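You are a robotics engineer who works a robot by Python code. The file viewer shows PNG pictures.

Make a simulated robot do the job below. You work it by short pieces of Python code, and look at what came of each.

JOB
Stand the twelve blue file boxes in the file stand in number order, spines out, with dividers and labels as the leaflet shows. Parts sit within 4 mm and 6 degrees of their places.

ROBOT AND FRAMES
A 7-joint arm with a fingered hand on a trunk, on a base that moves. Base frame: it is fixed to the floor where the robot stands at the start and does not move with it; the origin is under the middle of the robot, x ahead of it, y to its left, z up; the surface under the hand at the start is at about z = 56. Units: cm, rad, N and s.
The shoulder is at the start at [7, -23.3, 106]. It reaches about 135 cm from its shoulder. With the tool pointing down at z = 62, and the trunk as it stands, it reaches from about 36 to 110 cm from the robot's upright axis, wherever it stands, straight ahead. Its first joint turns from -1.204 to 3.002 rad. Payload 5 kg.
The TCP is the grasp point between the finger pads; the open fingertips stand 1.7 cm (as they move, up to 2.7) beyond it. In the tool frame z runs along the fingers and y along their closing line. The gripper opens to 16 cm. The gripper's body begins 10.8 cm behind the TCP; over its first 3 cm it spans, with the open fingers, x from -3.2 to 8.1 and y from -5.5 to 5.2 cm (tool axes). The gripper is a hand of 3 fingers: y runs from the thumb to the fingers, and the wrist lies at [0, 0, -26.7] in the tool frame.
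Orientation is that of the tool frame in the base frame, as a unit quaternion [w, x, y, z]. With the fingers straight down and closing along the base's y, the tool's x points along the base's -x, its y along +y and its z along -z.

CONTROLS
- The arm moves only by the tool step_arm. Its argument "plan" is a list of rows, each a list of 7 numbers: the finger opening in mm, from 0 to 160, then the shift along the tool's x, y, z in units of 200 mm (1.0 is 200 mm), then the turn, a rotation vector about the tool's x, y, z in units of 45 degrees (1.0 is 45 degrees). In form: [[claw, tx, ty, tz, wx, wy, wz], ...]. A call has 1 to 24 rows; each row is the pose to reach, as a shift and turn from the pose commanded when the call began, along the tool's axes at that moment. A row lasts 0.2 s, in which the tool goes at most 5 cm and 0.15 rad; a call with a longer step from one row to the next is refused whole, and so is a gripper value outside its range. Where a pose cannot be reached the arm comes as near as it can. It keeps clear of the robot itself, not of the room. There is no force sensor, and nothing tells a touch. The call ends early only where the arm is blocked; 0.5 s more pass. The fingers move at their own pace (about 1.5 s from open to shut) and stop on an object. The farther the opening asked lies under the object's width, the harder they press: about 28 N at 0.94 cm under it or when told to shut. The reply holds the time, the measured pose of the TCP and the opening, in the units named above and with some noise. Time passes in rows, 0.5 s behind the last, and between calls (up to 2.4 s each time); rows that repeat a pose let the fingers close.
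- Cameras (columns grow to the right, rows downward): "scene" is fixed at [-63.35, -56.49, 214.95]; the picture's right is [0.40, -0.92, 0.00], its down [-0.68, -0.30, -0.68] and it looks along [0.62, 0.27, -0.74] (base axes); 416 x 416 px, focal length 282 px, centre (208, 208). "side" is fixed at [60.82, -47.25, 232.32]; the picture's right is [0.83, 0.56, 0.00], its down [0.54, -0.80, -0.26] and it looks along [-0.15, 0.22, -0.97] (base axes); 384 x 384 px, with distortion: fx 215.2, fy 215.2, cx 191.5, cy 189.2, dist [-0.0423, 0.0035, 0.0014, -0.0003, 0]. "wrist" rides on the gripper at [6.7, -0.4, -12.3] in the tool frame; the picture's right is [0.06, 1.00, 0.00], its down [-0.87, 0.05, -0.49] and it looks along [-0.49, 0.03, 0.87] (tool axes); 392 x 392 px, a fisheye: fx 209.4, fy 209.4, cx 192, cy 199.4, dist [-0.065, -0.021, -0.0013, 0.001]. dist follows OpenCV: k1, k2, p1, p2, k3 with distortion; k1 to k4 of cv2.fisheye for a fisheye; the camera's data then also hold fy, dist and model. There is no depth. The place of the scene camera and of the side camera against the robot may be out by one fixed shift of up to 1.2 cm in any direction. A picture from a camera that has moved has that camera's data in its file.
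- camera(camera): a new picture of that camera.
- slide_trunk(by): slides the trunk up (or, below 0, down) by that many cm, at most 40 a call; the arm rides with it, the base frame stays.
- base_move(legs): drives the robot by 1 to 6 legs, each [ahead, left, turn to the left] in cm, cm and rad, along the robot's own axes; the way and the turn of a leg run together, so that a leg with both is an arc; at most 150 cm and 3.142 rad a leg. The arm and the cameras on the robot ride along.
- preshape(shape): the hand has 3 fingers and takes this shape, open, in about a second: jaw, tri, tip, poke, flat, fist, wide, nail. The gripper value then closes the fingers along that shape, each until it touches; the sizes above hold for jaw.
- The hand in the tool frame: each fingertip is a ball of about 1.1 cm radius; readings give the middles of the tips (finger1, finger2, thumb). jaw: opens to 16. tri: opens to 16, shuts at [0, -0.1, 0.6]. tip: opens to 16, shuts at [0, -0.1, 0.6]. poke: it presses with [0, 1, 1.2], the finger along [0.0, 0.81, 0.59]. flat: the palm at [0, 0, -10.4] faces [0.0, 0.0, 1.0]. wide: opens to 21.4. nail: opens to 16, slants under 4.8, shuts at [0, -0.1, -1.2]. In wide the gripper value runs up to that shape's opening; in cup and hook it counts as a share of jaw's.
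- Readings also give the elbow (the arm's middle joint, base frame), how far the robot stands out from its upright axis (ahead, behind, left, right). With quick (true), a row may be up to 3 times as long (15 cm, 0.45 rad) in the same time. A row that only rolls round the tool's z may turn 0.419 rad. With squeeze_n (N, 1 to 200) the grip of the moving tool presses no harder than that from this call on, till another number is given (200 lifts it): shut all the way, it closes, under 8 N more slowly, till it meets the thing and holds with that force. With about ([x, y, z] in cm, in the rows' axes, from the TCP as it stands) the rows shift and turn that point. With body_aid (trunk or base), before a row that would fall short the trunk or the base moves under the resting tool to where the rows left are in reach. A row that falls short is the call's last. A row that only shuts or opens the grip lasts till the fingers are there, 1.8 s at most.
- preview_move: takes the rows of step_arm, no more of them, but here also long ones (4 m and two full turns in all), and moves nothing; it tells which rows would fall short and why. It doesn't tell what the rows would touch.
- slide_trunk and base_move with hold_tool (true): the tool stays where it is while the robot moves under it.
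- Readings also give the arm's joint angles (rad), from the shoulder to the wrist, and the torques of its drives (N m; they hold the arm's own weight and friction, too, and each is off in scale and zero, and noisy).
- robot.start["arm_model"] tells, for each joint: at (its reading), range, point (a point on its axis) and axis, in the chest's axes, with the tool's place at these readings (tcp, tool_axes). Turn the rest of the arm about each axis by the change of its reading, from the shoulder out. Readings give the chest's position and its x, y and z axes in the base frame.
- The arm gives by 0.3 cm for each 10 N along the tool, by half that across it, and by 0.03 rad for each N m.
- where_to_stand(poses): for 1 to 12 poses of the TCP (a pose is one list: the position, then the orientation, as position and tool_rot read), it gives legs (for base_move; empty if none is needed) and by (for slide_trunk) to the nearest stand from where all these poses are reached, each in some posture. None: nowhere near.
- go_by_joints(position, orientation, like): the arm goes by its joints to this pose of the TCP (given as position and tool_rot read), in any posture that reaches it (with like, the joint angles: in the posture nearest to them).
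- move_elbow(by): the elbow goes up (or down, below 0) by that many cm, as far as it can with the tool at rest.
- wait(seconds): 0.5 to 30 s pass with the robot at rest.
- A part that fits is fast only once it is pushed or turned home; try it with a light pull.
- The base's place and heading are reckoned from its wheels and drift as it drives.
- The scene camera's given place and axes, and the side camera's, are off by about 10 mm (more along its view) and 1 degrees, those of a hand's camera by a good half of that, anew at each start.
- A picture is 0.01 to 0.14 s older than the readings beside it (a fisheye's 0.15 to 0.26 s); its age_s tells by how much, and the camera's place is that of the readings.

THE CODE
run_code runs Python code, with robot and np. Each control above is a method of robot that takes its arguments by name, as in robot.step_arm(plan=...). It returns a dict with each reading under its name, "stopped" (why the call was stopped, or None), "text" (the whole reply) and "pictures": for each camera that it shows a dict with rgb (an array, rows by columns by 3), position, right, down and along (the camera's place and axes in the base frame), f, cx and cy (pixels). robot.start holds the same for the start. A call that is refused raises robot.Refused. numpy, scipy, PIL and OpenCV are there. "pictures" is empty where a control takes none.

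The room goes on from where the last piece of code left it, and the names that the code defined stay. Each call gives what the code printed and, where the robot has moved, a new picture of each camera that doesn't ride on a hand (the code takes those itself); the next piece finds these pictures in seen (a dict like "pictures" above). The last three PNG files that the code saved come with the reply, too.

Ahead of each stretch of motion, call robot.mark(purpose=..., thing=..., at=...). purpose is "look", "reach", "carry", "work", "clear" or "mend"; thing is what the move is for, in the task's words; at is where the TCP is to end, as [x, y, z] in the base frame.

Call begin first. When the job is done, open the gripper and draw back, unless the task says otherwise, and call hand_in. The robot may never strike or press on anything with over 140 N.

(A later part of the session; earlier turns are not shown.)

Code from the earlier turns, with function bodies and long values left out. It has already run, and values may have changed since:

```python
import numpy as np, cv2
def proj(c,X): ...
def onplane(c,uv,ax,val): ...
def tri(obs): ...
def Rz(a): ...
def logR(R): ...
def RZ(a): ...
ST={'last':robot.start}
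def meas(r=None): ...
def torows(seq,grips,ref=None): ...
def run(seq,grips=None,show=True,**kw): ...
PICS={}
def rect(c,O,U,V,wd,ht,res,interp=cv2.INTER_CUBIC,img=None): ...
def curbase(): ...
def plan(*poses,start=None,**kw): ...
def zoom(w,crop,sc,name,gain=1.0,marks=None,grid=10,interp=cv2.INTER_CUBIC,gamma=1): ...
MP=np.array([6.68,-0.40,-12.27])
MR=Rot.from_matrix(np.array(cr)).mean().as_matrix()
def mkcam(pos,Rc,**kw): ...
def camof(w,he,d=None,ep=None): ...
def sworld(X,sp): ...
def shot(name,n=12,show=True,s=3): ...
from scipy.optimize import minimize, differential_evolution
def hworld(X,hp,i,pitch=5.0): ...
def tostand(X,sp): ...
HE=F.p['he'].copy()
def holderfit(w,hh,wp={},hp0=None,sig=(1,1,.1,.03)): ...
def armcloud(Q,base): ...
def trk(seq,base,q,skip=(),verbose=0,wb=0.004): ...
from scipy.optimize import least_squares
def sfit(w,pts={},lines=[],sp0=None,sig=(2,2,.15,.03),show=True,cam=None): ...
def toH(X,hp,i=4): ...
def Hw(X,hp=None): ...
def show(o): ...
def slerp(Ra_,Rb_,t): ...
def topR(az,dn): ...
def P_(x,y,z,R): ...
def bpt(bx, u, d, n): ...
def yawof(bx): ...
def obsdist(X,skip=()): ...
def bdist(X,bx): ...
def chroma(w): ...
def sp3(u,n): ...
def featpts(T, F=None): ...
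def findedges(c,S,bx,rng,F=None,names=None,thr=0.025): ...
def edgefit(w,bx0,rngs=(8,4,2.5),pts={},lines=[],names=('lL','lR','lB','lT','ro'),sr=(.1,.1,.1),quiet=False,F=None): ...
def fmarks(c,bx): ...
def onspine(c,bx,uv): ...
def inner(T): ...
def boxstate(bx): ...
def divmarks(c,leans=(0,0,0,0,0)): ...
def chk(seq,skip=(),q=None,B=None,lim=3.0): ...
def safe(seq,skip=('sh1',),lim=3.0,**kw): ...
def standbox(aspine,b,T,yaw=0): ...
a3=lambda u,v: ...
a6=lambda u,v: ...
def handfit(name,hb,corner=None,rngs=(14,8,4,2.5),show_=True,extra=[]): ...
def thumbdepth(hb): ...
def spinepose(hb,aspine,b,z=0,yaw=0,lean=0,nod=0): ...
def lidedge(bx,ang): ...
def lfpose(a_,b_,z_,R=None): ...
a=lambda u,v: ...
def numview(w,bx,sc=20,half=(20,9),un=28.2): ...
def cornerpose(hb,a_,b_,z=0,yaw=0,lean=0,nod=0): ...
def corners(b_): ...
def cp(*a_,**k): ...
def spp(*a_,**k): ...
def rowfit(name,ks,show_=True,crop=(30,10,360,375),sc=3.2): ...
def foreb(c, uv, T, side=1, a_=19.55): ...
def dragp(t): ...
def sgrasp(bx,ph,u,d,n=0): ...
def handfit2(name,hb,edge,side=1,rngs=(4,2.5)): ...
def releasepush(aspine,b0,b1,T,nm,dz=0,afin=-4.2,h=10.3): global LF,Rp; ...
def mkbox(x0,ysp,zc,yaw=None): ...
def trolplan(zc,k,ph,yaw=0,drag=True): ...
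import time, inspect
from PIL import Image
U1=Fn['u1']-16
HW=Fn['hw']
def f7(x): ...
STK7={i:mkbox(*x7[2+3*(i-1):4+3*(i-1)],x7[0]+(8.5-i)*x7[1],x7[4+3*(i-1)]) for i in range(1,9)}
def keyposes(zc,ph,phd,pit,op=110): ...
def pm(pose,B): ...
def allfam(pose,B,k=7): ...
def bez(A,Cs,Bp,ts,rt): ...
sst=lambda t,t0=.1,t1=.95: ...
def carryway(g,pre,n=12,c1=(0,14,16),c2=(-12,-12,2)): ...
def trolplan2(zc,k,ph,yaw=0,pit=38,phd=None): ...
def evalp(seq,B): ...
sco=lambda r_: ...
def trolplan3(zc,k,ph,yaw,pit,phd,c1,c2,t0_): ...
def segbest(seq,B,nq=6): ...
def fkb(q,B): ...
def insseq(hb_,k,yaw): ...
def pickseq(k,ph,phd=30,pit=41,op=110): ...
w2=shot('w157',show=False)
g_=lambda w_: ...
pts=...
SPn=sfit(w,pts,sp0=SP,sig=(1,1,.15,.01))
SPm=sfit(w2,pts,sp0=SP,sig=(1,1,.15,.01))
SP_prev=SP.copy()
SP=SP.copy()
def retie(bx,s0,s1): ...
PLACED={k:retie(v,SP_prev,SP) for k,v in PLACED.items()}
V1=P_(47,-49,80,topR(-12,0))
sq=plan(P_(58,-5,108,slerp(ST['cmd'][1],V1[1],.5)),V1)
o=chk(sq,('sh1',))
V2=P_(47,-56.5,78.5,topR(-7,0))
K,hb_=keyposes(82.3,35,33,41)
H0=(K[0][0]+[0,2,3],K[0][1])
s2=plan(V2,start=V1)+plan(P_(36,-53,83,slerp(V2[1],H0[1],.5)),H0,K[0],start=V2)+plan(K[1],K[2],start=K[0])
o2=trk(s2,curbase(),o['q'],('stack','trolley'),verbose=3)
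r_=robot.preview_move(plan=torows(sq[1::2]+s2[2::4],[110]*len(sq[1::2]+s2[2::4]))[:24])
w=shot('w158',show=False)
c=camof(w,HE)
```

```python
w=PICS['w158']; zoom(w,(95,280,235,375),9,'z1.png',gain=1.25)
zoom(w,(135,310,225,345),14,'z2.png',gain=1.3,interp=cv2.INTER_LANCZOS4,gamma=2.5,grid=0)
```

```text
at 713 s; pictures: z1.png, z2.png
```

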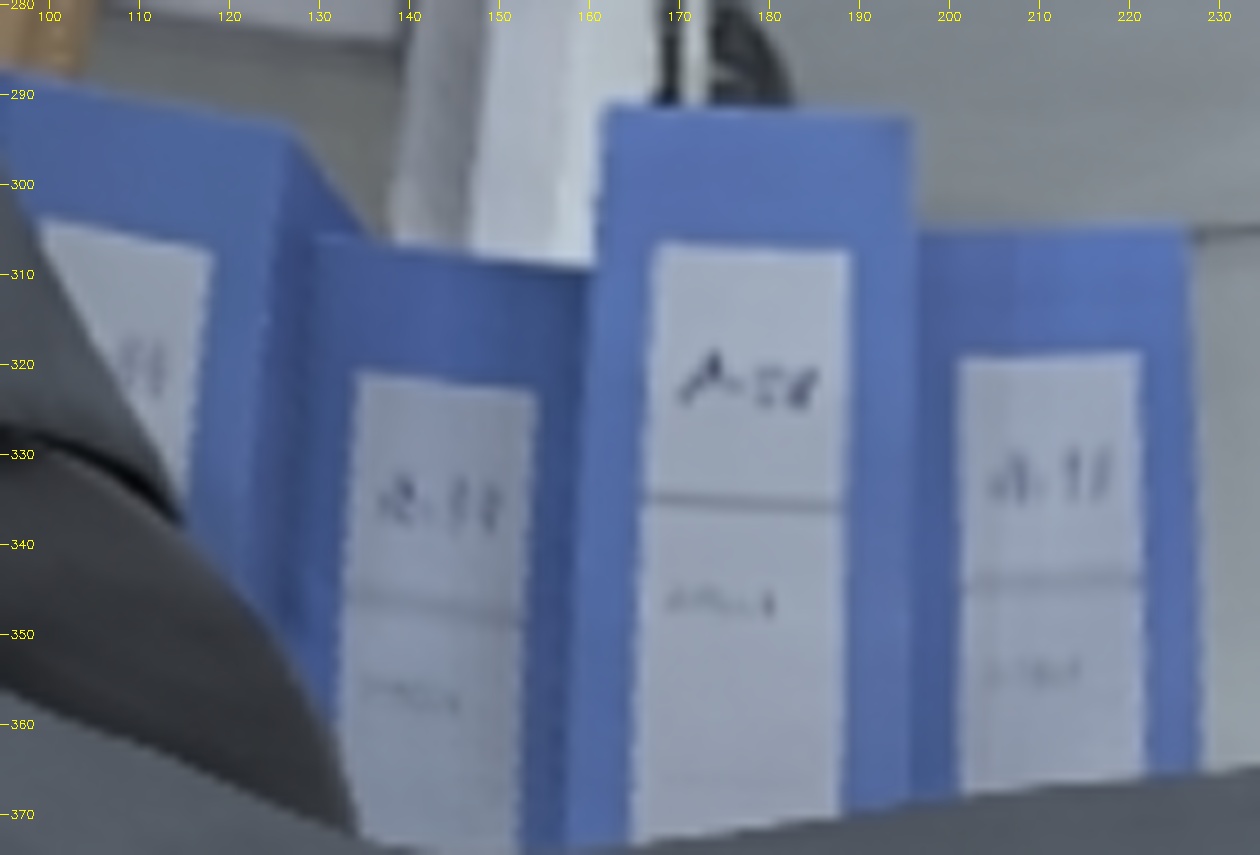

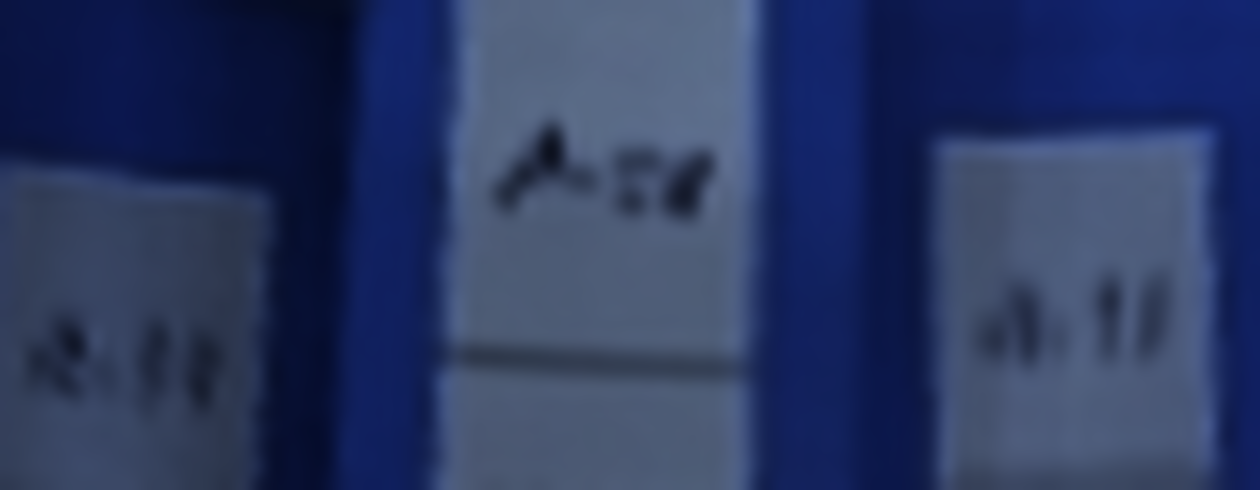

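```python
w=PICS['w158']; c=camof(w,HE)
OB={1:{(U1,12,-HW):(201,319),(U1,12,HW):(221.2,318.5)},2:{(U1,12,-HW):(167.2,306.3),(U1,12,HW):(189,307.2)},3:{(U1,12,-HW):(134,320.6),(U1,12,HW):(154.3,323)},4:{(U1,12,HW):(118.3,307.6)}}
def shiftS(S,x,piv=np.array([27,-63,70.])): Q=Rz(x[3]); return {i:(Q@(b_[0]-piv)+piv+x[:3],Q@b_[1],b_[2]) for i,b_ in S.items()}
def fS(x):
    S=shiftS(STK7,x); return np.concatenate([x[:3]/[2,2,.4],[(x[3]-.02)/.01]]+[(proj(c,S[i][0]+S[i][1]@np.array(k))[0]-uv)/.5 for i in OB for k,uv in OB[i].items()])
o=least_squares(fS,np.zeros(4)); print(o.x,o.fun.round(1)); STK=shiftS(STK7,o.x)
for i in STK: print(i,bpt(STK[i],28.3,0,-1.75).round(1),'yaw %.1f'%yawof(STK[i]))
def handpts(pose,op):
    y=op/20+1.2; k_=(y-2.5)/6.6
    ch=lambda L:np.vstack([np.linspace(a_,b_,4) for a_,b_ in zip(L[:-1],L[1:])])
    f=lambda x:ch(np.array([[x,y,.6,1.05],[x,3.9+k_*5.0,-1.15-k_*.7,1.15],[x,5.7+k_*2.3,-4.8-k_*.8,1.25],[x,4.2,-10.5,1.3]]))
    t=ch(np.array([[0,-y,.5,1.05],[0,-3.6-k_*5.4,-2.2-k_*.3,1.15],[0,-6-k_*2.4,-5.4-k_*.8,1.3],[0,-4,-11,1.4]]))
    pal=np.array([[x,y_,z,1.0] for x in (-2.5,2.5) for y_ in (-4.5,0,4.3) for z in (-11.4,-14,-16)]+[[6.7,0,-12.8,1.8]]+[[0,0,z,4] for z in (-20,-24,-28)]+[[0,0,-34,4.8]])
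    H=np.vstack([f(1.5),f(-1.5),t,pal]); return H[:,:3]@pose[1].T+pose[0],H[:,3]
def hclear(pose,op,bxs):
    X,r_=handpts(pose,op); out=[]
    for b_ in bxs:
        l=np.abs((X-b_[0])@b_[1])-b_[2]/2; out.append((np.linalg.norm(np.maximum(l,0),axis=1)+np.minimum(l.max(1),0)-r_).min())
    return round(min(out),1)
def camat(pose): return mkcam(pose[0]+pose[1]@(MP+HE[:3]),pose[1]@cv2.Rodrigues(HE[3:6].copy())[0]@MR)
for az in (-5,-15,-30,-40):
  for x_ in (46,49,52):
    y_=-50
    while hclear(P_(x_,y_-.25,80,topR(az,0)),110,STK.values())>1.3 and y_>-75: y_-=.25
    c_=camat(P_(x_,y_,80,topR(az,0))); N1=bpt(STK[1],28.3,0,-1.75); pp=proj(c_,[N1+[0,0,.75],N1-[0,0,.75],N1+[.4,0,0],N1-[.4,0,0]])
    print(az,x_,y_,'dist %.1f'%np.linalg.norm(N1-c_['position']),pp.mean(0).round(),'size',np.linalg.norm(pp[0]-pp[1]).round(1),np.linalg.norm(pp[2]-pp[3]).round(1))
```

```text
[ 0.52  0.46 -0.1   0.02] [ 0.3  0.2 -0.2  0.1  1.2 -1.3 -1.1 -1.1  1.1 -0.4 -0.9 -0.2  1.4  1.7 -1.2  1.8 -0.8 -0.3]
1 [ 40.1 -62.7  82.2] yaw 4.3
2 [ 40.9 -60.8  78.7] yaw 2.9
3 [ 39.1 -62.6  75.2] yaw 5.2
4 [ 40.  -60.7  71.6] yaw 3.8
5 [ 40.9 -63.   68.1] yaw 3.1
6 [ 39.1 -60.5  64.6] yaw 5.2
7 [ 39.6 -62.7  61.1] yaw 4.7
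8 [ 40.8 -60.9  57.6] yaw 2.6
-5 46 -57.25 dist 14.1 [228. 316.] size 22.3 10.2
-5 49 -57.0 dist 13.5 [230. 356.] size 23.8 10.1
-5 52 -56.75 dist 13.6 [231. 391.] size 24.4 8.4
-15 46 -58.5 dist 14.2 [227. 304.] size 22.1 10.7
-15 49 -59.0 dist 13.2 [231. 344.] size 24.2 11.0
-15 52 -59.0 dist 13.3 [231. 382.] size 24.7 9.1
-30 46 -58.75 dist 15.6 [223. 293.] size 20.1 10.2
-30 49 -60.25 dist 14.2 [227. 333.] size 22.4 10.5
-30 52 -61.75 dist 13.5 [230. 374.] size 24.2 9.0
-40 46 -59.0 dist 16.4 [221. 285.] size 19.1 9.9
-40 49 -61.25 dist 14.7 [226. 327.] size 21.6 10.0
-40 52 -63.75 dist 13.6 [230. 374.] size 24.0 8.4
at 713 s; pictures: none, as the robot has not moved
```

```python
mask=np.zeros((392,392),np.uint8); cv2.fillPoly(mask,[np.array([(20,120),(60,55),(120,15),(200,3),(290,20),(350,70),(385,140),(380,165),(290,158),(275,175),(268,210),(290,260),(295,320),(268,360),(140,368),(110,315),(85,260),(110,225),(122,185),(105,165),(50,185),(10,200)],np.int32)],1)
DT110=cv2.distanceTransform(mask,cv2.DIST_L2,3)
def vism(uv): uv=np.clip(np.round(uv).astype(int),0,391); return DT110[uv[:,1],uv[:,0]]
NS={i:bpt(STK[i],28.3,0,-1.75) for i in STK}
def lookpose(x): return (x[:3].copy(),topR(x[3],x[4])@RZ(np.radians(x[5])))
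def textsz(c_,N): pp=proj(c_,[N+[0,0,.75],N-[0,0,.75],N+[.4,0,0],N-[.4,0,0]]); return np.linalg.norm(pp[0]-pp[1]),np.linalg.norm(pp[2]-pp[3]),vism(pp).min()
def lc(x,wr):
    p_=lookpose(x); c_=camat(p_); s_=[textsz(c_,NS[i]) for i in (1,2,3)]; cl=hclear(p_,110,STK.values())
    sz=[min(a_,1.9*b_) for a_,b_,_ in s_]
    return -min(sz[0],34)-.5*min(sz[1],30)-.3*min(sz[2],28)+sum(max(0,8-v[2]) for v in s_)*2+20*max(0,1.4-cl)+wr*np.degrees(np.linalg.norm(logR(p_[1]@ST['cmd'][1].T)))+20*max(0,(c_['position']-NS[2])[1]*-1+5)
for wr in (.05,.12,.25):
    o=differential_evolution(lambda x:lc(x,wr),[(35,58),(-72,-52),(74,94),(-70,10),(-30,40),(-100,100)],seed=1,maxiter=60,popsize=10,tol=.003,polish=False); x=o.x; p_=lookpose(x); c_=camat(p_)
    print(wr,x.round(1),[np.round(textsz(c_,NS[i]),0).tolist() for i in (1,2,3,4)],hclear(p_,110,STK.values()),c_['position'].round(1),p_[1][:,0].round(2))
```

```text
0.05 [ 46.9 -59.8  78.1 -12.6  24.7   9.8] [[27.0, 13.0, 29.0], [27.0, 14.0, 59.0], [19.0, 11.0, 10.0], [13.0, 10.0, 0.0]] 1.4 [ 37.9 -51.4  83.2] [0.28 0.95 0.16]
0.12 [ 46.9 -61.   80.1 -24.    1.1  14.2] [[26.0, 13.0, 31.0], [29.0, 15.0, 61.0], [22.0, 11.0, 8.0], [16.0, 11.0, 0.0]] 1.4 [ 38.8 -50.6  80.9] [0.4  0.88 0.24]
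0.25 [ 46.9 -60.8  80.3 -23.5  -4.1  13.3] [[25.0, 12.0, 29.0], [30.0, 15.0, 63.0], [22.0, 12.0, 9.0], [17.0, 12.0, 0.0]] 1.4 [ 38.7 -50.4  80. ] [0.37 0.9  0.23]
at 713 s; pictures: none, as the robot has not moved
```

```python
err=meas()[0]-ST['cmd'][0]; err=np.array([-.45,-.2,-.15])
V2=lookpose(np.array([47,-59.4,78.5,-12.6,25,10]))
def armbox(Q,bxs,B=None):
    pts,rad=armcloud(np.atleast_2d(Q),B or curbase()); pts=pts[:,:-3]; rad=rad[:-3]; out=[]
    for b_ in bxs:
        l=np.abs((pts-b_[0])@b_[1])-b_[2]/2; out.append((np.linalg.norm(np.maximum(l,0),axis=-1)-rad).min())
    return round(min(out),1)
sq=plan((V2[0]-err,V2[1]),v=3); o=safe(sq,('stack',)); print([hclear((p_+err,R_),110,STK.values()) for p_,R_ in sq],armbox(o['Q'],STK.values()))
assert min(hclear((p_+err,R_),110,STK.values()) for p_,R_ in sq)>1.5 and armbox(o['Q'],STK.values())>2
robot.mark(purpose='look',thing='numbers on the file boxes',at=[float(x) for x in V2[0]])
run(sq); w=shot('w159',n=16,show=False); c=camof(w,HE)
zoom(w,(0,0,392,392),3,'z1.png',marks=sum([fmarks(c,b_) for b_ in STK.values()],[]),gain=1.2,grid=20)
def numrect(w,b_,res=110,dn=1.1,u0=27.3,u1=29.3):
    P,R,D=b_; c=camof(w,HE); im=rect(dict(c,rgb=w['rgb']),P+R@np.array([u1-16,12,-dn]),R[:,2],-R[:,0],2*dn,u1-u0,res,interp=cv2.INTER_LANCZOS4).mean(2)
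    h,wd=im.shape; cen=im[h//8:-h//8,wd//5:-wd//5]; lo,hi=cen.min(),np.percentile(cen,80); return np.clip((im-lo)/(hi-lo+1e-6)*240,0,255).astype(np.uint8)
Image.fromarray(np.hstack([numrect(w,STK[i],160) for i in (1,2,3)])).save('z2.png')
```

```text
{'ok': True, 'q': array([-0.92,  0.57,  1.2 ,  1.74, -0.36, -0.48,  1.36]), 'm': 0.23, 'cl': (16.0, 'trolley', 0)}
[np.float64(9.3), np.float64(6.6), np.float64(3.8), np.float64(2.2), np.float64(1.8)] 7.1
t 714.7 stop None pos [46.8, -59.14, 78.63] open 10.91 q [-0.846, 0.522, 1.243, 1.78, -0.426, -0.531, 1.3] elbow [-28.38, -53.34, 86.09] base [-48.7, 4.1, 0.815] chest [-48.39, 3.34, 117.99]
  err [-0.65  0.06 -0.02] [ 0.03  0.04 -0.31]
at 715 s; pictures: scene, side, z1.png, z2.png
```

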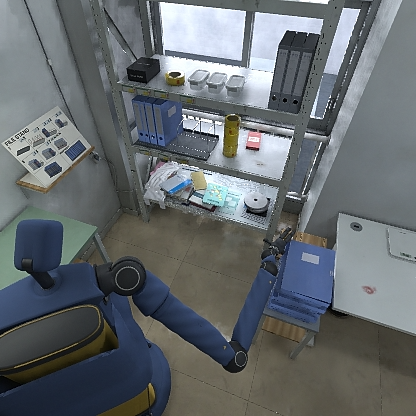

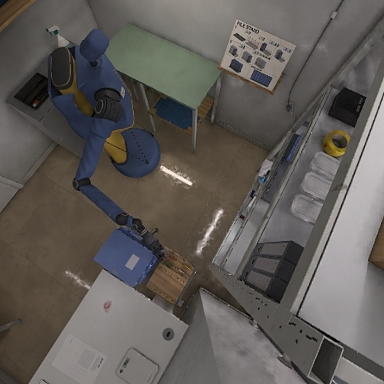

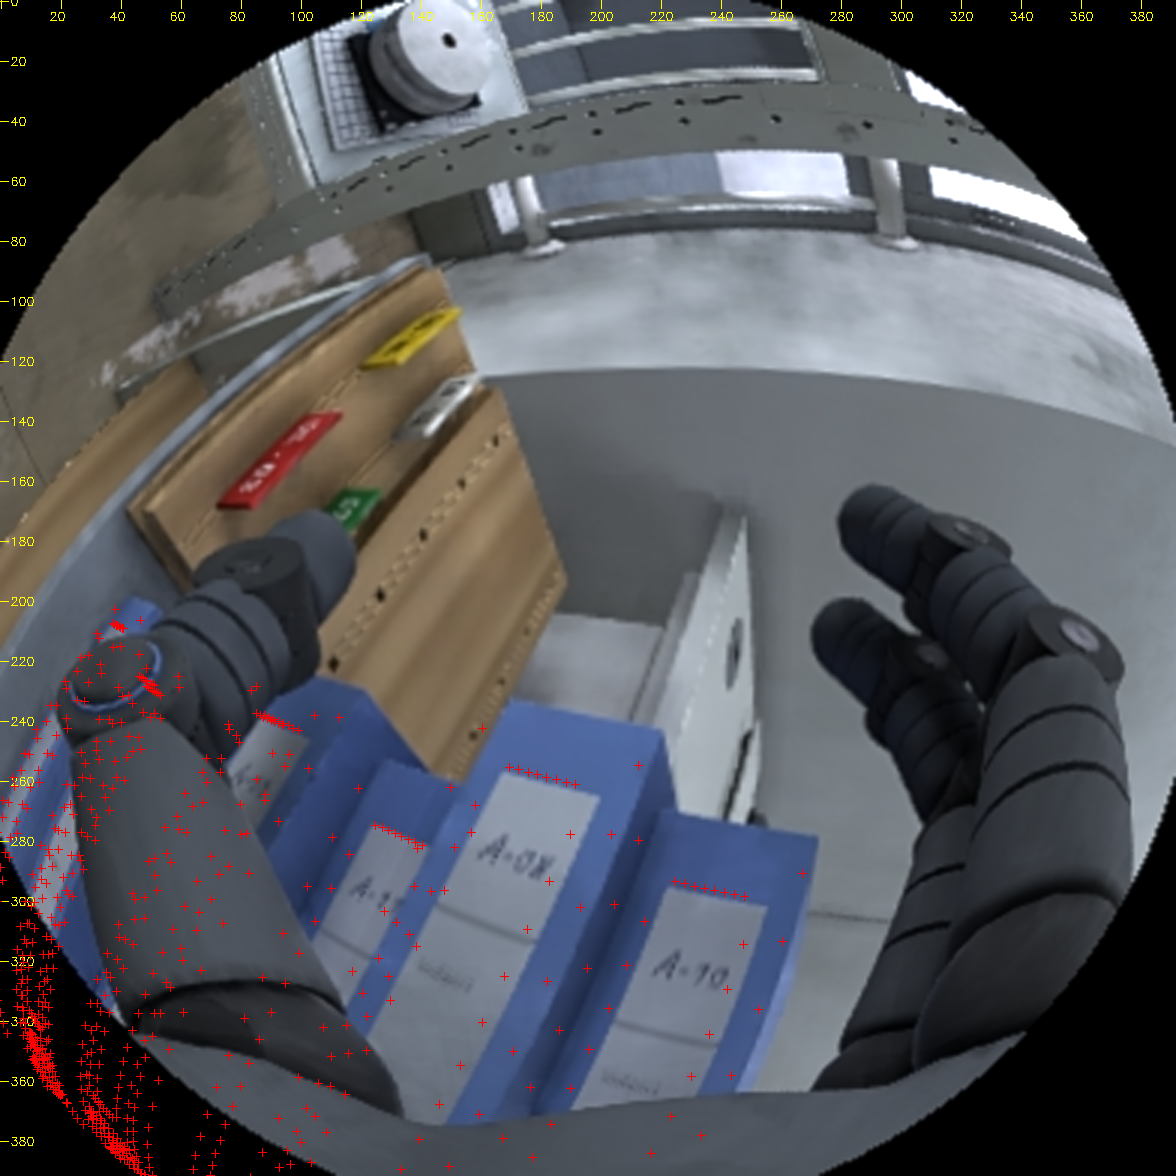

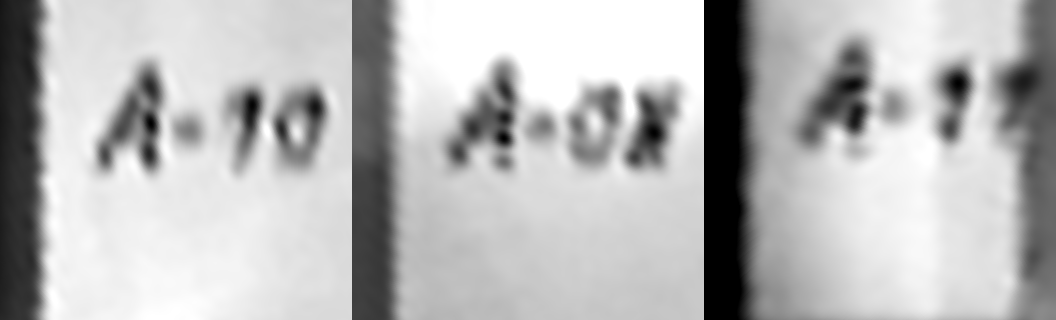

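```python
print([(k,PICS[k]['tool'][0].round().tolist()) for k in list(PICS)[:9]])
ims=[cv2.resize(np.clip(np.asarray(PICS[k]['rgb']),0,255).astype(np.uint8),(392,392)) for k in list(PICS)[:6]]
Image.fromarray(np.vstack([np.hstack(ims[:3]),np.hstack(ims[3:6])])).save('z1.png')
import os; print([f for f in os.listdir('.') if not f.startswith('w')])
```

```text
[('w0', [47.0, -65.0, 120.0]), ('w1', [56.0, -20.0, 121.0]), ('w2', [34.0, 49.0, 121.0]), ('w3', [32.0, 77.0, 122.0]), ('w4', [70.0, 49.0, 109.0]), ('w5', [78.0, 23.0, 107.0]), ('w6', [57.0, -13.0, 107.0]), ('w7', [47.0, -46.0, 88.0]), ('w8', [58.0, -47.0, 88.0])]
['now.json', '.link', 'sd.png', '.new', 'a.png', '.mark', 'c.png', 'scene.png', 'sc.png', '.shown', 'z3.png', 'z1.png', 'printed.txt', 'pics', 'z2.png', 'side.png', 'b.png']
at 715 s; pictures: z1.png
```

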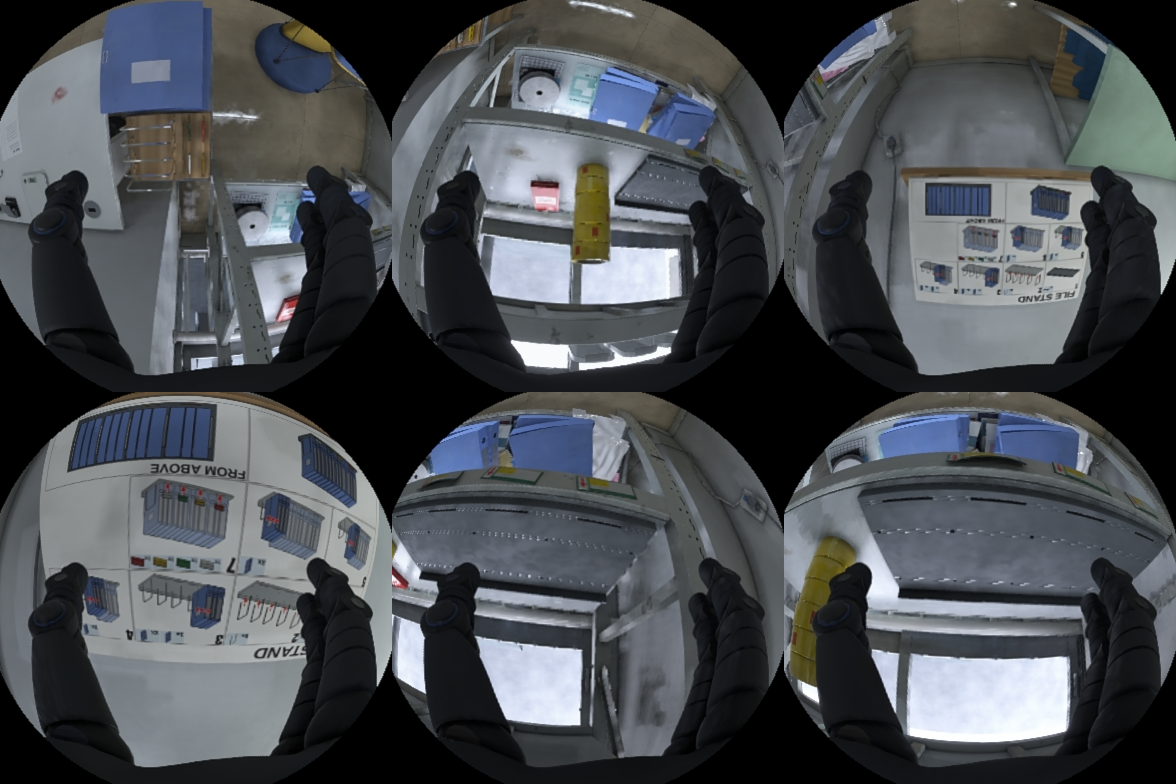

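```python
im=np.clip(np.asarray(PICS['w3']['rgb']),0,255).astype(np.uint8)[::-1,::-1]
Image.fromarray(im[100:392,0:360]).resize((1440,1168),Image.LANCZOS).save('z1.png')
im=np.clip(np.asarray(PICS['w2']['rgb']),0,255).astype(np.uint8)[::-1,::-1]
Image.fromarray(im[80:220,80:275]).resize((195*7,140*7),Image.LANCZOS).save('z2.png')
```

```text
at 715 s; pictures: z1.png, z2.png
```

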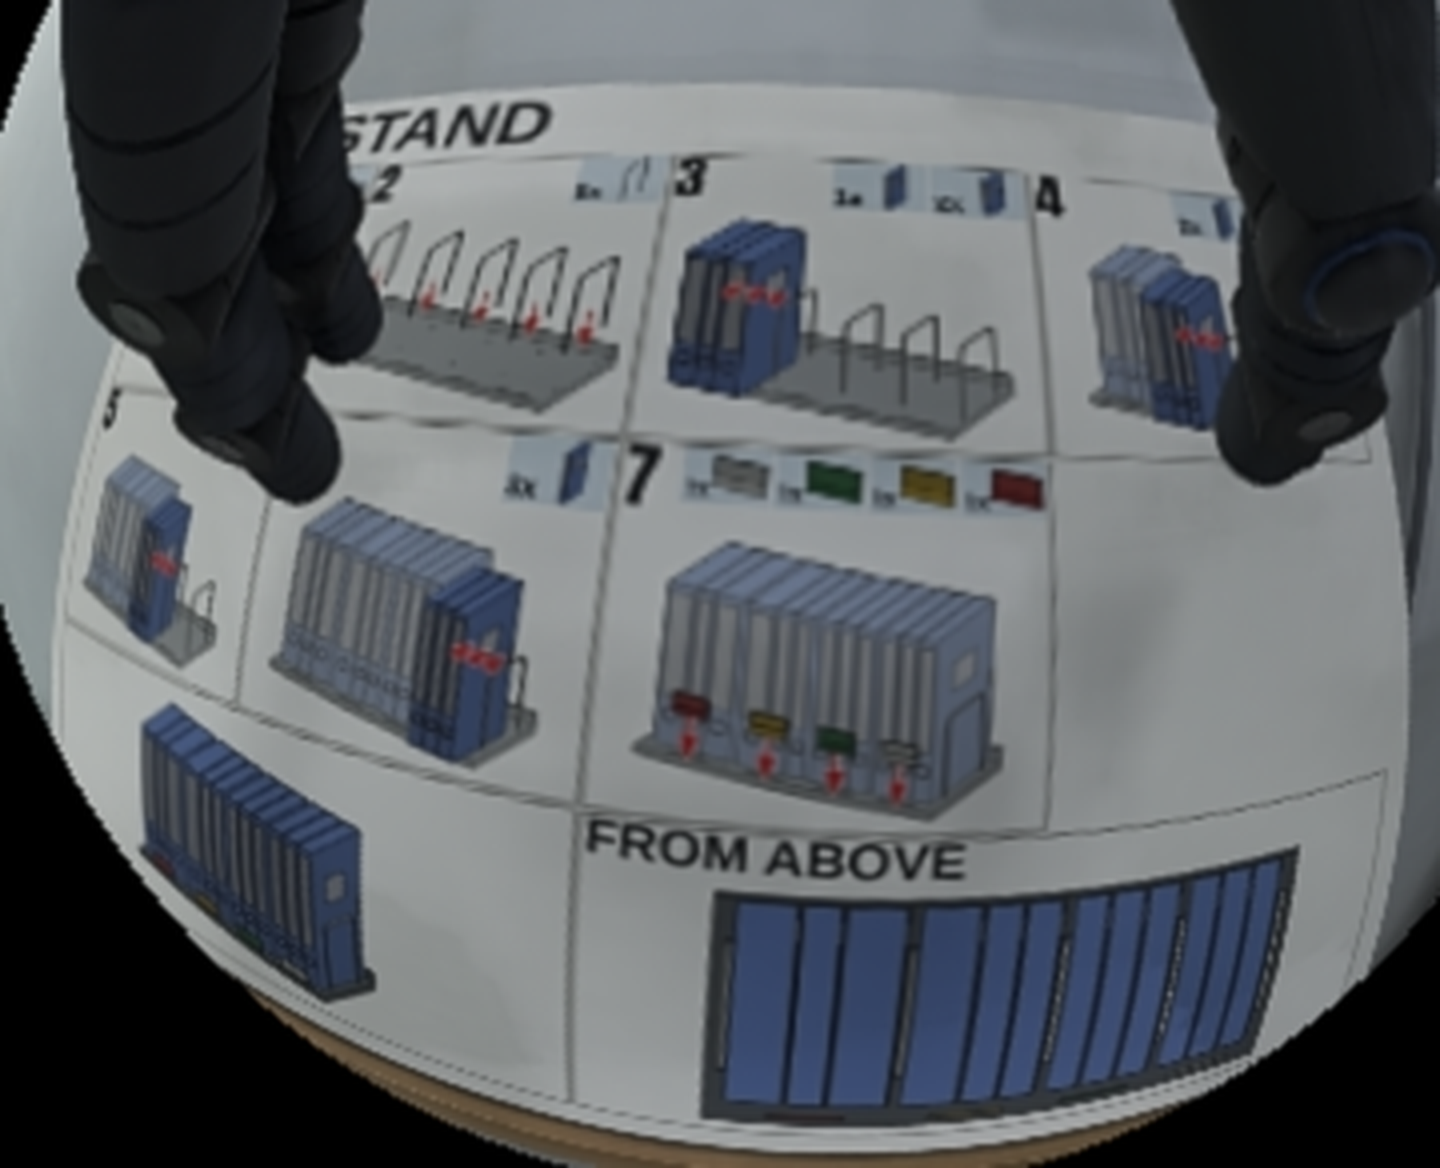

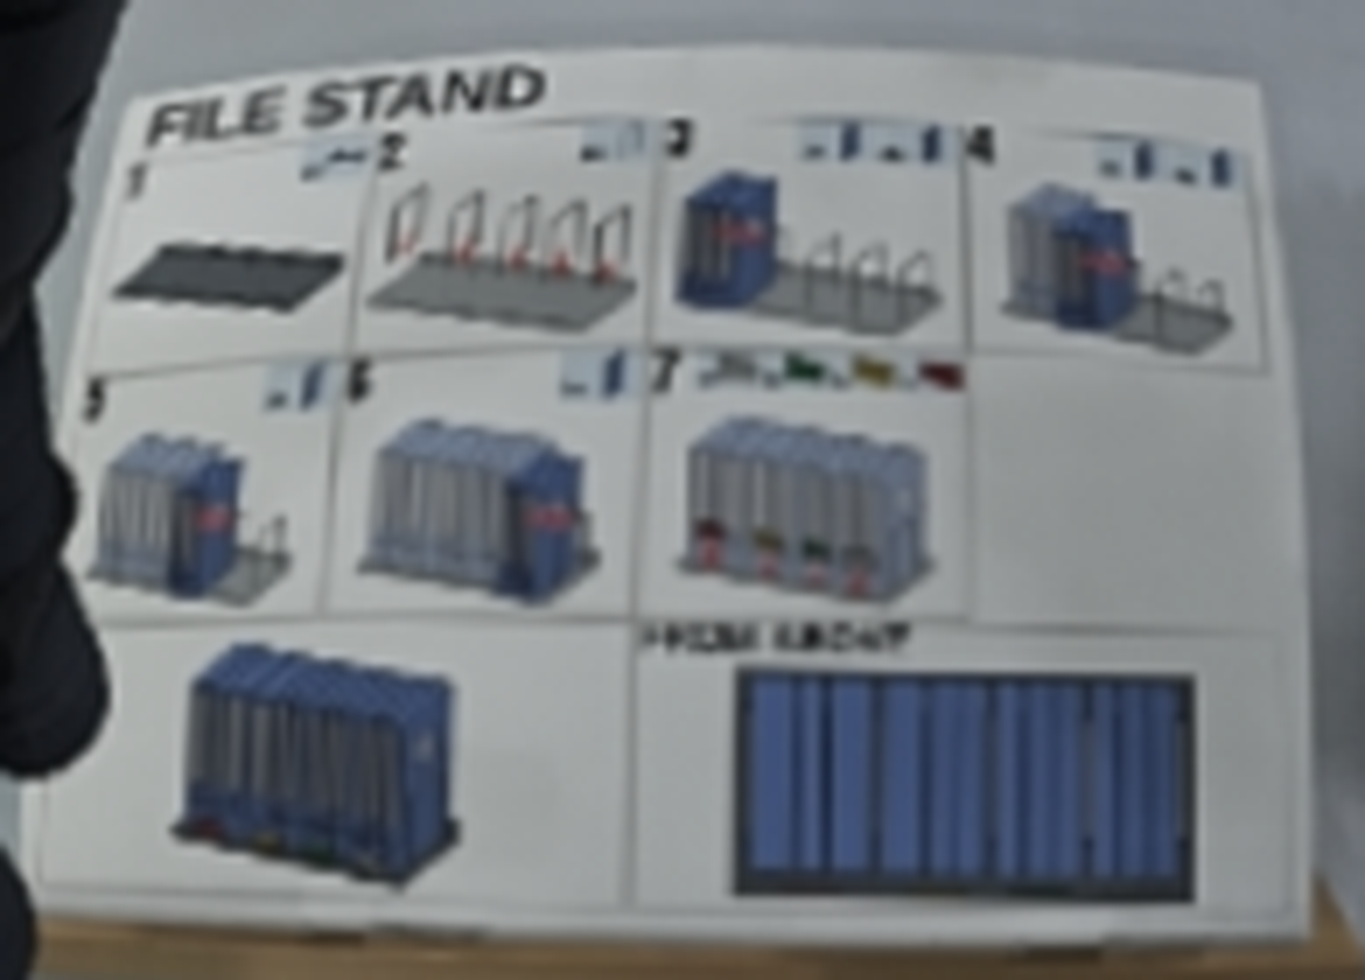

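```python
w=PICS['w159']; zoom(w,(70,220,280,375),6,'z1.png',gain=1.5)
zoom(w,(72,240,112,280),14,'z2.png',gain=1.7,interp=cv2.INTER_LANCZOS4,grid=0)
zoom(w,(108,278,148,318),14,'z3.png',gain=1.7,interp=cv2.INTER_LANCZOS4,grid=0)
```

```text
at 715 s; pictures: z1.png, z2.png, z3.png
```

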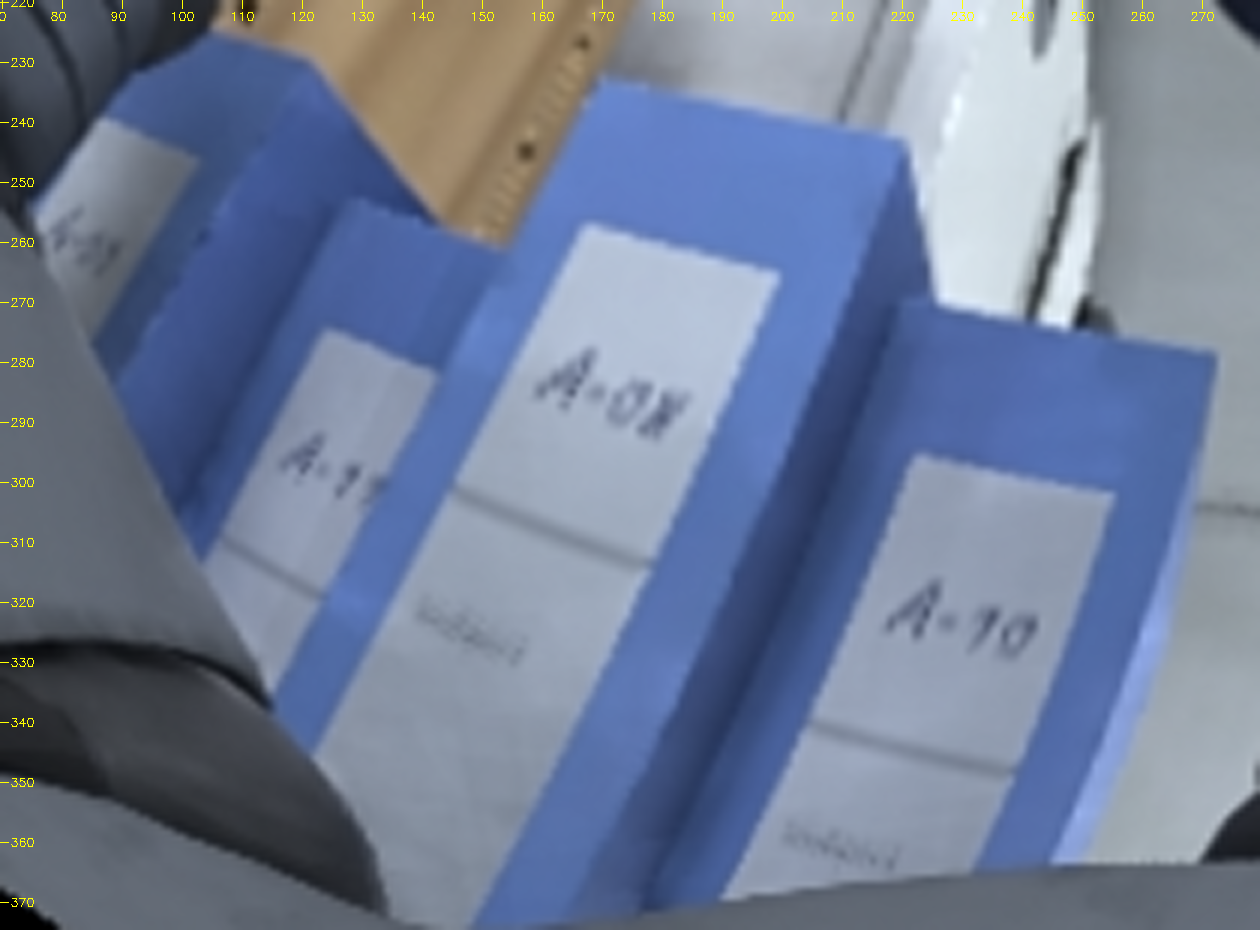

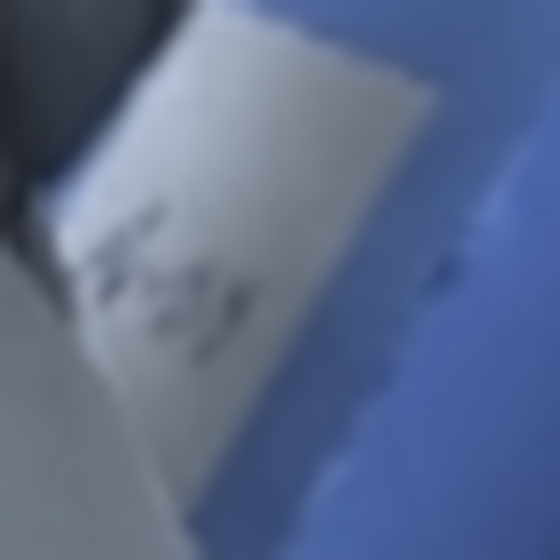

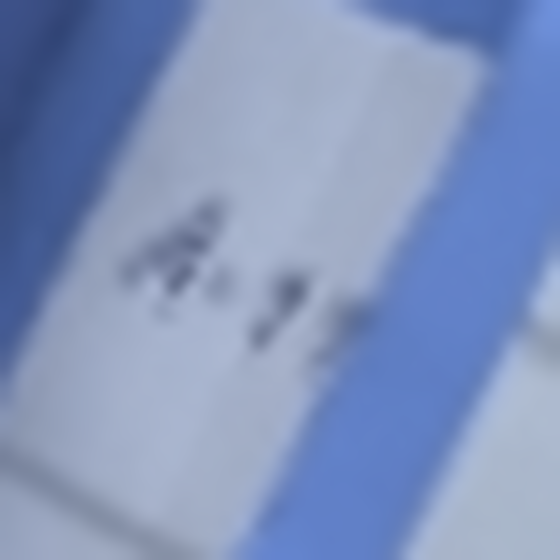

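```python
ops={k:PICS[k]['read']['opening'] for k in PICS if 'read' in PICS[k]}
sel=[min([k for k in ops if k!='tmp'][::-1],key=lambda k:abs(ops[k]-t)) for t in (0.7,3.1,6,8.5,15.8)]; print([(k,ops[k]) for k in sel])
ims=[zoom(PICS[k],(0,0,392,392),1,None,gain=1.5,grid=40) for k in sel]
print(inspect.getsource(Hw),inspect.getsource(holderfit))
w=PICS['w159']; c=camof(w,HE)
Lb={'white':(-5.4,-7.6,-.6),'green':(-5.45,-19.3,-12.2),'yellow':(-10.3,-7.6,-.6),'red':(-10.3,-19.3,-12.2)}
mk_=[(proj(c,Hw(np.array([[x_,y0,-1.35],[x_,y0,1.5],[x_,y1,1.5],[x_,y1,-1.35]]))),(255,0,255),1) for x_,y0,y1 in Lb.values()]
ims.append(zoom(w,(0,0,392,392),1,None,gain=1.2,marks=mk_,grid=40))
Image.fromarray(np.vstack([np.hstack(ims[:3]),np.hstack(ims[3:6])])).save('z1.png')
zoom(w,(30,75,200,245),7,'z2.png',gain=1.3,marks=mk_)
```

```text
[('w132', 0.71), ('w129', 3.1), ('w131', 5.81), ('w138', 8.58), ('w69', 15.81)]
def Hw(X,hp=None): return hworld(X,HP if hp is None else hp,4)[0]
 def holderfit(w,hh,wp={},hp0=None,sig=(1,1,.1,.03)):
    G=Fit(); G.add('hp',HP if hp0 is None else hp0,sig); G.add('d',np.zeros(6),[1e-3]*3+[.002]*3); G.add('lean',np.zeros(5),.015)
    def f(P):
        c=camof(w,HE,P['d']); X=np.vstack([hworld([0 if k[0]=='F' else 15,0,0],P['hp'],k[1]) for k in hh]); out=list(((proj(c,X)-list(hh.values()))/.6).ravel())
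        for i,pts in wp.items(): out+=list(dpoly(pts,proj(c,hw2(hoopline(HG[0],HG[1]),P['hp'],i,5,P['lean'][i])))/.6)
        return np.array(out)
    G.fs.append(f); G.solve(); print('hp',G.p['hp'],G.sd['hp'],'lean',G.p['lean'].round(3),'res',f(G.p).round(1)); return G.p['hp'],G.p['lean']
at 715 s; pictures: z1.png, z2.png
```

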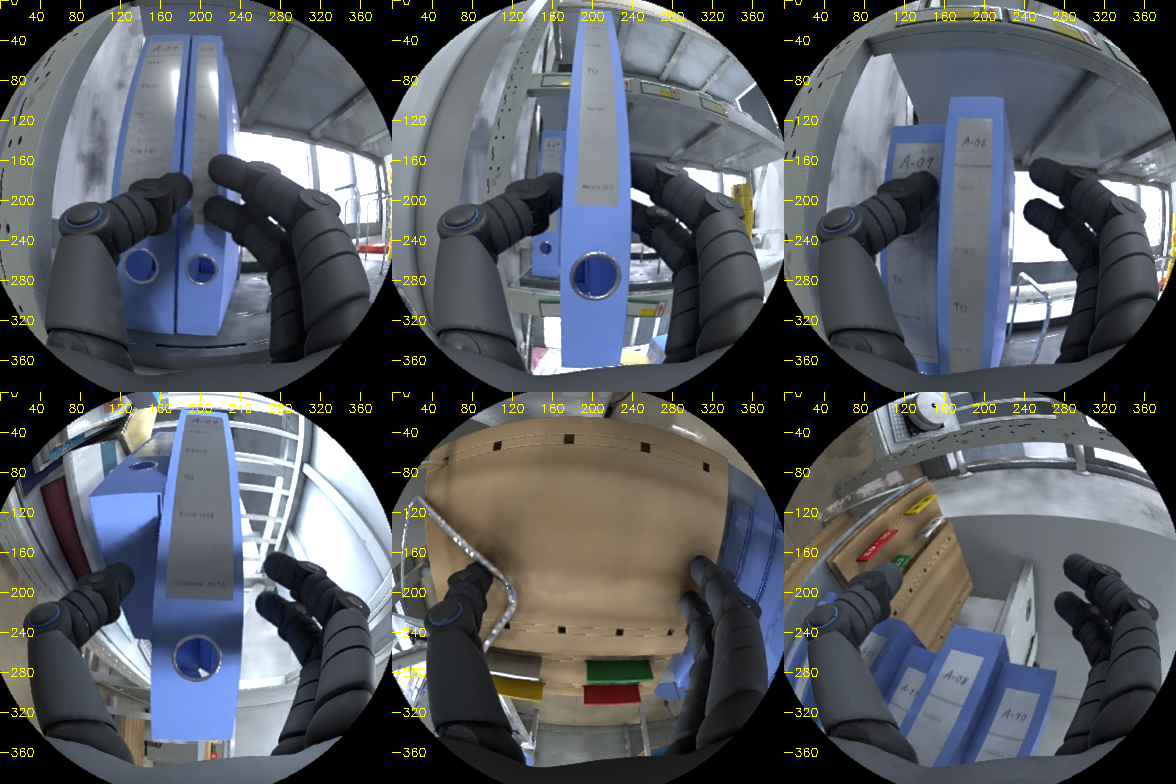

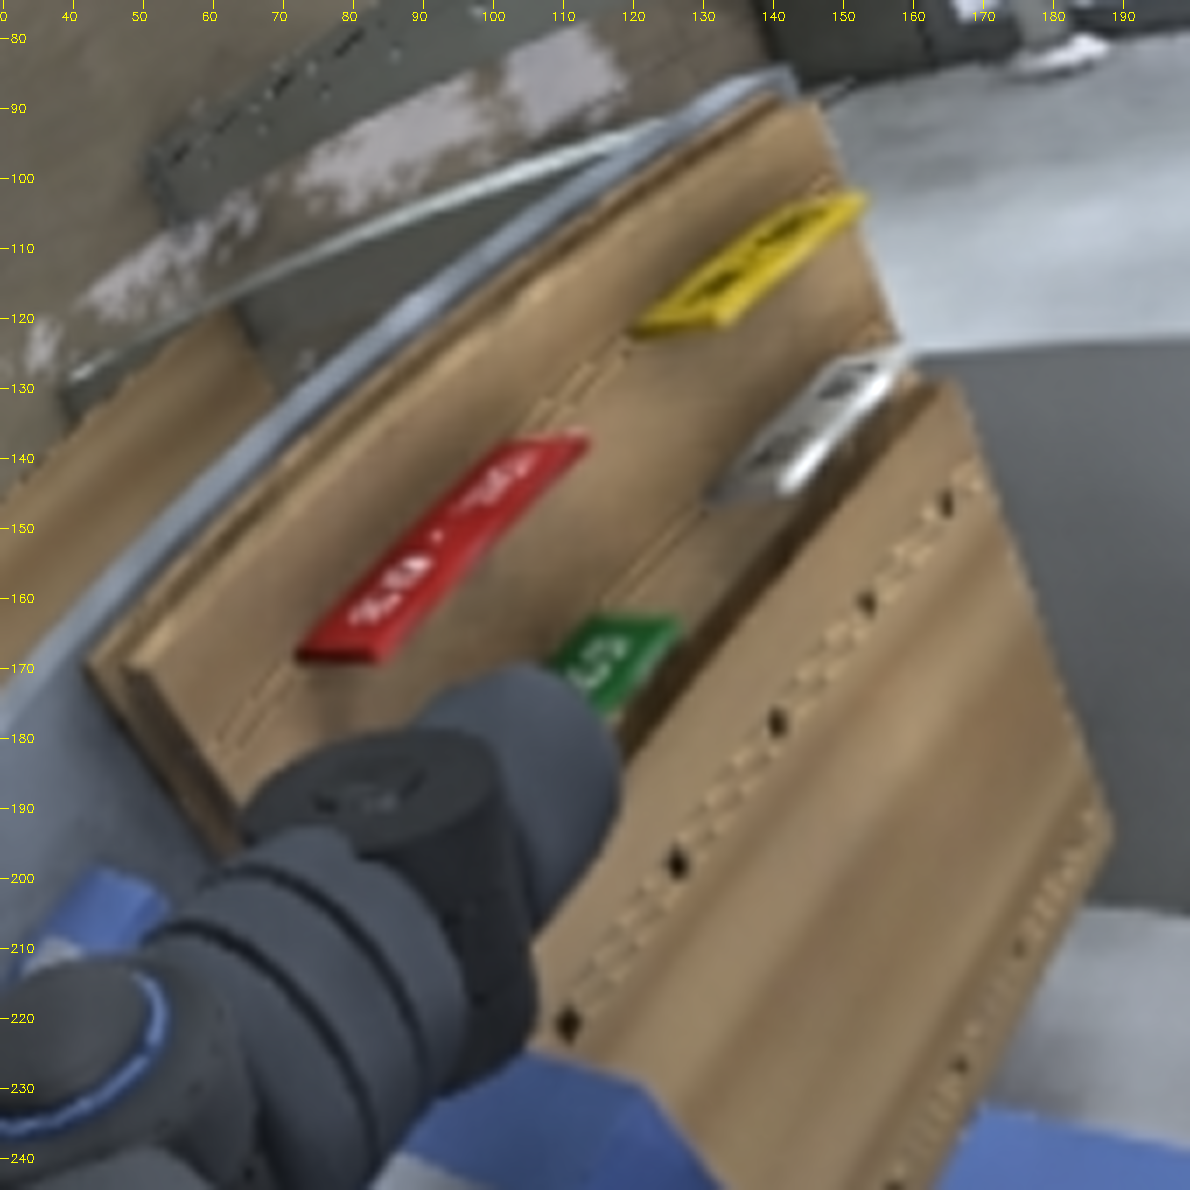

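```python
w=PICS['w159']; c=camof(w,HE)
HPn,_=holderfit(w,{('F',0):(110.7,220.8),('F',1):(126.3,198),('F',2):(140.5,177.6),('F',3):(153.3,160.5),('F',4):(164.8,146.5),('B',0):(157.3,244),('B',1):(166.8,226.7)},sig=(2,2,.15,.03))
HP=HPn
print(toH(onplane(c,[(48,169.5),(146,89.5)],2,HP[2]-1.35)),toH(onplane(c,[(188,193),(165.5,129)],2,HP[2])))
OB2={1:{(U1,12,-HW):(222,295.3),(U1,12,HW):(255.2,301.8)},2:{(U1,12,-HW):(166.6,256.8),(U1,12,HW):(199.4,265)},3:{(U1,12,-HW):(123.7,274.3)},4:{(U1,12,-HW):(87.3,239.2),(U1,12,HW):(102.8,245.7)}}
c1=camof(PICS['w158'],HE)
for i in (1,2,3,4):
    for k in OB2[i]:
        if k in OB[i]:
            X,e=tri([(c,OB2[i][k]),(c1,OB[i][k])]); print(i,X.round(2),np.round(e,1),(X-(STK[i][0]+STK[i][1]@np.array(k))).round(2))
def fS(x):
    S=shiftS(STK7,x); return np.concatenate([x[:3]/[2,2,.4],[(x[3]-.025)/.01]]+[(proj(c,S[i][0]+S[i][1]@np.array(k))[0]-uv)/.5 for i in OB2 for k,uv in OB2[i].items()])
o=least_squares(fS,np.zeros(4)); print(o.x,o.fun.round(1)); STK=shiftS(STK7,o.x); NS={i:bpt(STK[i],28.3,0,-1.75) for i in STK}
```

```text
hp [ 52.6  -73.64  58.33  -1.32] [0.56 0.64 0.55 0.02] lean [0. 0. 0. 0. 0.] res [15.   1.7  8.3  0.2  3.4 -1.7 -0.4 -5.  -3.5 -9.3 -1.9 12.3 -5.1  9.6]
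Traceback (most recent call last):
  File "code392", line 4, in <module>
    print(toH(onplane(c,[(48,169.5),(146,89.5)],2,HP[2]-1.35)),toH(onplane(c,[(188,193),(165.5,129)],2,HP[2])))
          ~~~^^^^^^^^^^^^^^^^^^^^^^^^^^^^^^^^^^^^^^^^^^^^^^^^^
TypeError: toH() missing 1 required positional argument: 'hp'
at 715 s; pictures: none, as the robot has not moved
```

```python
HP=np.array([50.81,-70.98,59.82,-1.49])
print(onplane(c,[(110.7,220.8),(126.3,198),(140.5,177.6),(153.3,160.5),(164.8,146.5),(157.3,244),(166.8,226.7)],2,59.8).round(1))
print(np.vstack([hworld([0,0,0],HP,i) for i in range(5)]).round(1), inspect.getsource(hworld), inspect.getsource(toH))
print('deck corners',onplane(c,[(48,169.5),(146,89.5)],2,58.45).round(1),'block corners',onplane(c,[(188,193),(165.5,129)],2,59.8).round(1))
print('red top',onplane(c,[(84,168.5),(113.5,137.5)],2,61.3).round(1),'yellow top',onplane(c,[(132.5,120.5),(153,103)],2,61.3).round(1))
OB2={1:{(U1,12,-HW):(222,295.3),(U1,12,HW):(255.2,301.8)},2:{(U1,12,-HW):(166.6,256.8),(U1,12,HW):(199.4,265)},3:{(U1,12,-HW):(123.7,274.3)},4:{(U1,12,-HW):(87.3,239.2),(U1,12,HW):(102.8,245.7)}}
def fS(x):
    S=shiftS(STK7,x); return np.concatenate([x[:3]/[2,2,.4],[(x[3]-.025)/.01]]+[(proj(c,S[i][0]+S[i][1]@np.array(k))[0]-uv)/.5 for i in OB2 for k,uv in OB2[i].items()])
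o=least_squares(fS,np.zeros(4)); print(o.x,o.fun.round(1)); STK=shiftS(STK7,o.x); NS={i:bpt(STK[i],28.3,0,-1.75) for i in STK}
```

```text
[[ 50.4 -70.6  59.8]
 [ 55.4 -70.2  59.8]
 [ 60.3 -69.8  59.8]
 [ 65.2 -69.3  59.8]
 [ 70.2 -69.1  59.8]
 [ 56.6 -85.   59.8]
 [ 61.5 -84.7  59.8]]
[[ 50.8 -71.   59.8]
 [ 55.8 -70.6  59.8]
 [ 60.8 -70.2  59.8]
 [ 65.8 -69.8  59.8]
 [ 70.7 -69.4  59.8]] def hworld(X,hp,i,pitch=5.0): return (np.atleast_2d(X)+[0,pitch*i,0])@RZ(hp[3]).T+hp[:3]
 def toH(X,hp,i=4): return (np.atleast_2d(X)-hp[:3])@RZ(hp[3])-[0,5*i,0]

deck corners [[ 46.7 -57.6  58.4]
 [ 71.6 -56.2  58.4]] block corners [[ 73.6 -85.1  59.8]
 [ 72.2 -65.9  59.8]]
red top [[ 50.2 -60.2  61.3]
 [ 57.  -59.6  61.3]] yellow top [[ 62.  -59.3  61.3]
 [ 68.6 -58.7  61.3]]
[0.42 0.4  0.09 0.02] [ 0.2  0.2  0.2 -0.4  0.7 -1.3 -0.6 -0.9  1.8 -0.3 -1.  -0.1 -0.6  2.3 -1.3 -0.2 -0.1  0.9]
at 715 s; pictures: none, as the robot has not moved
```

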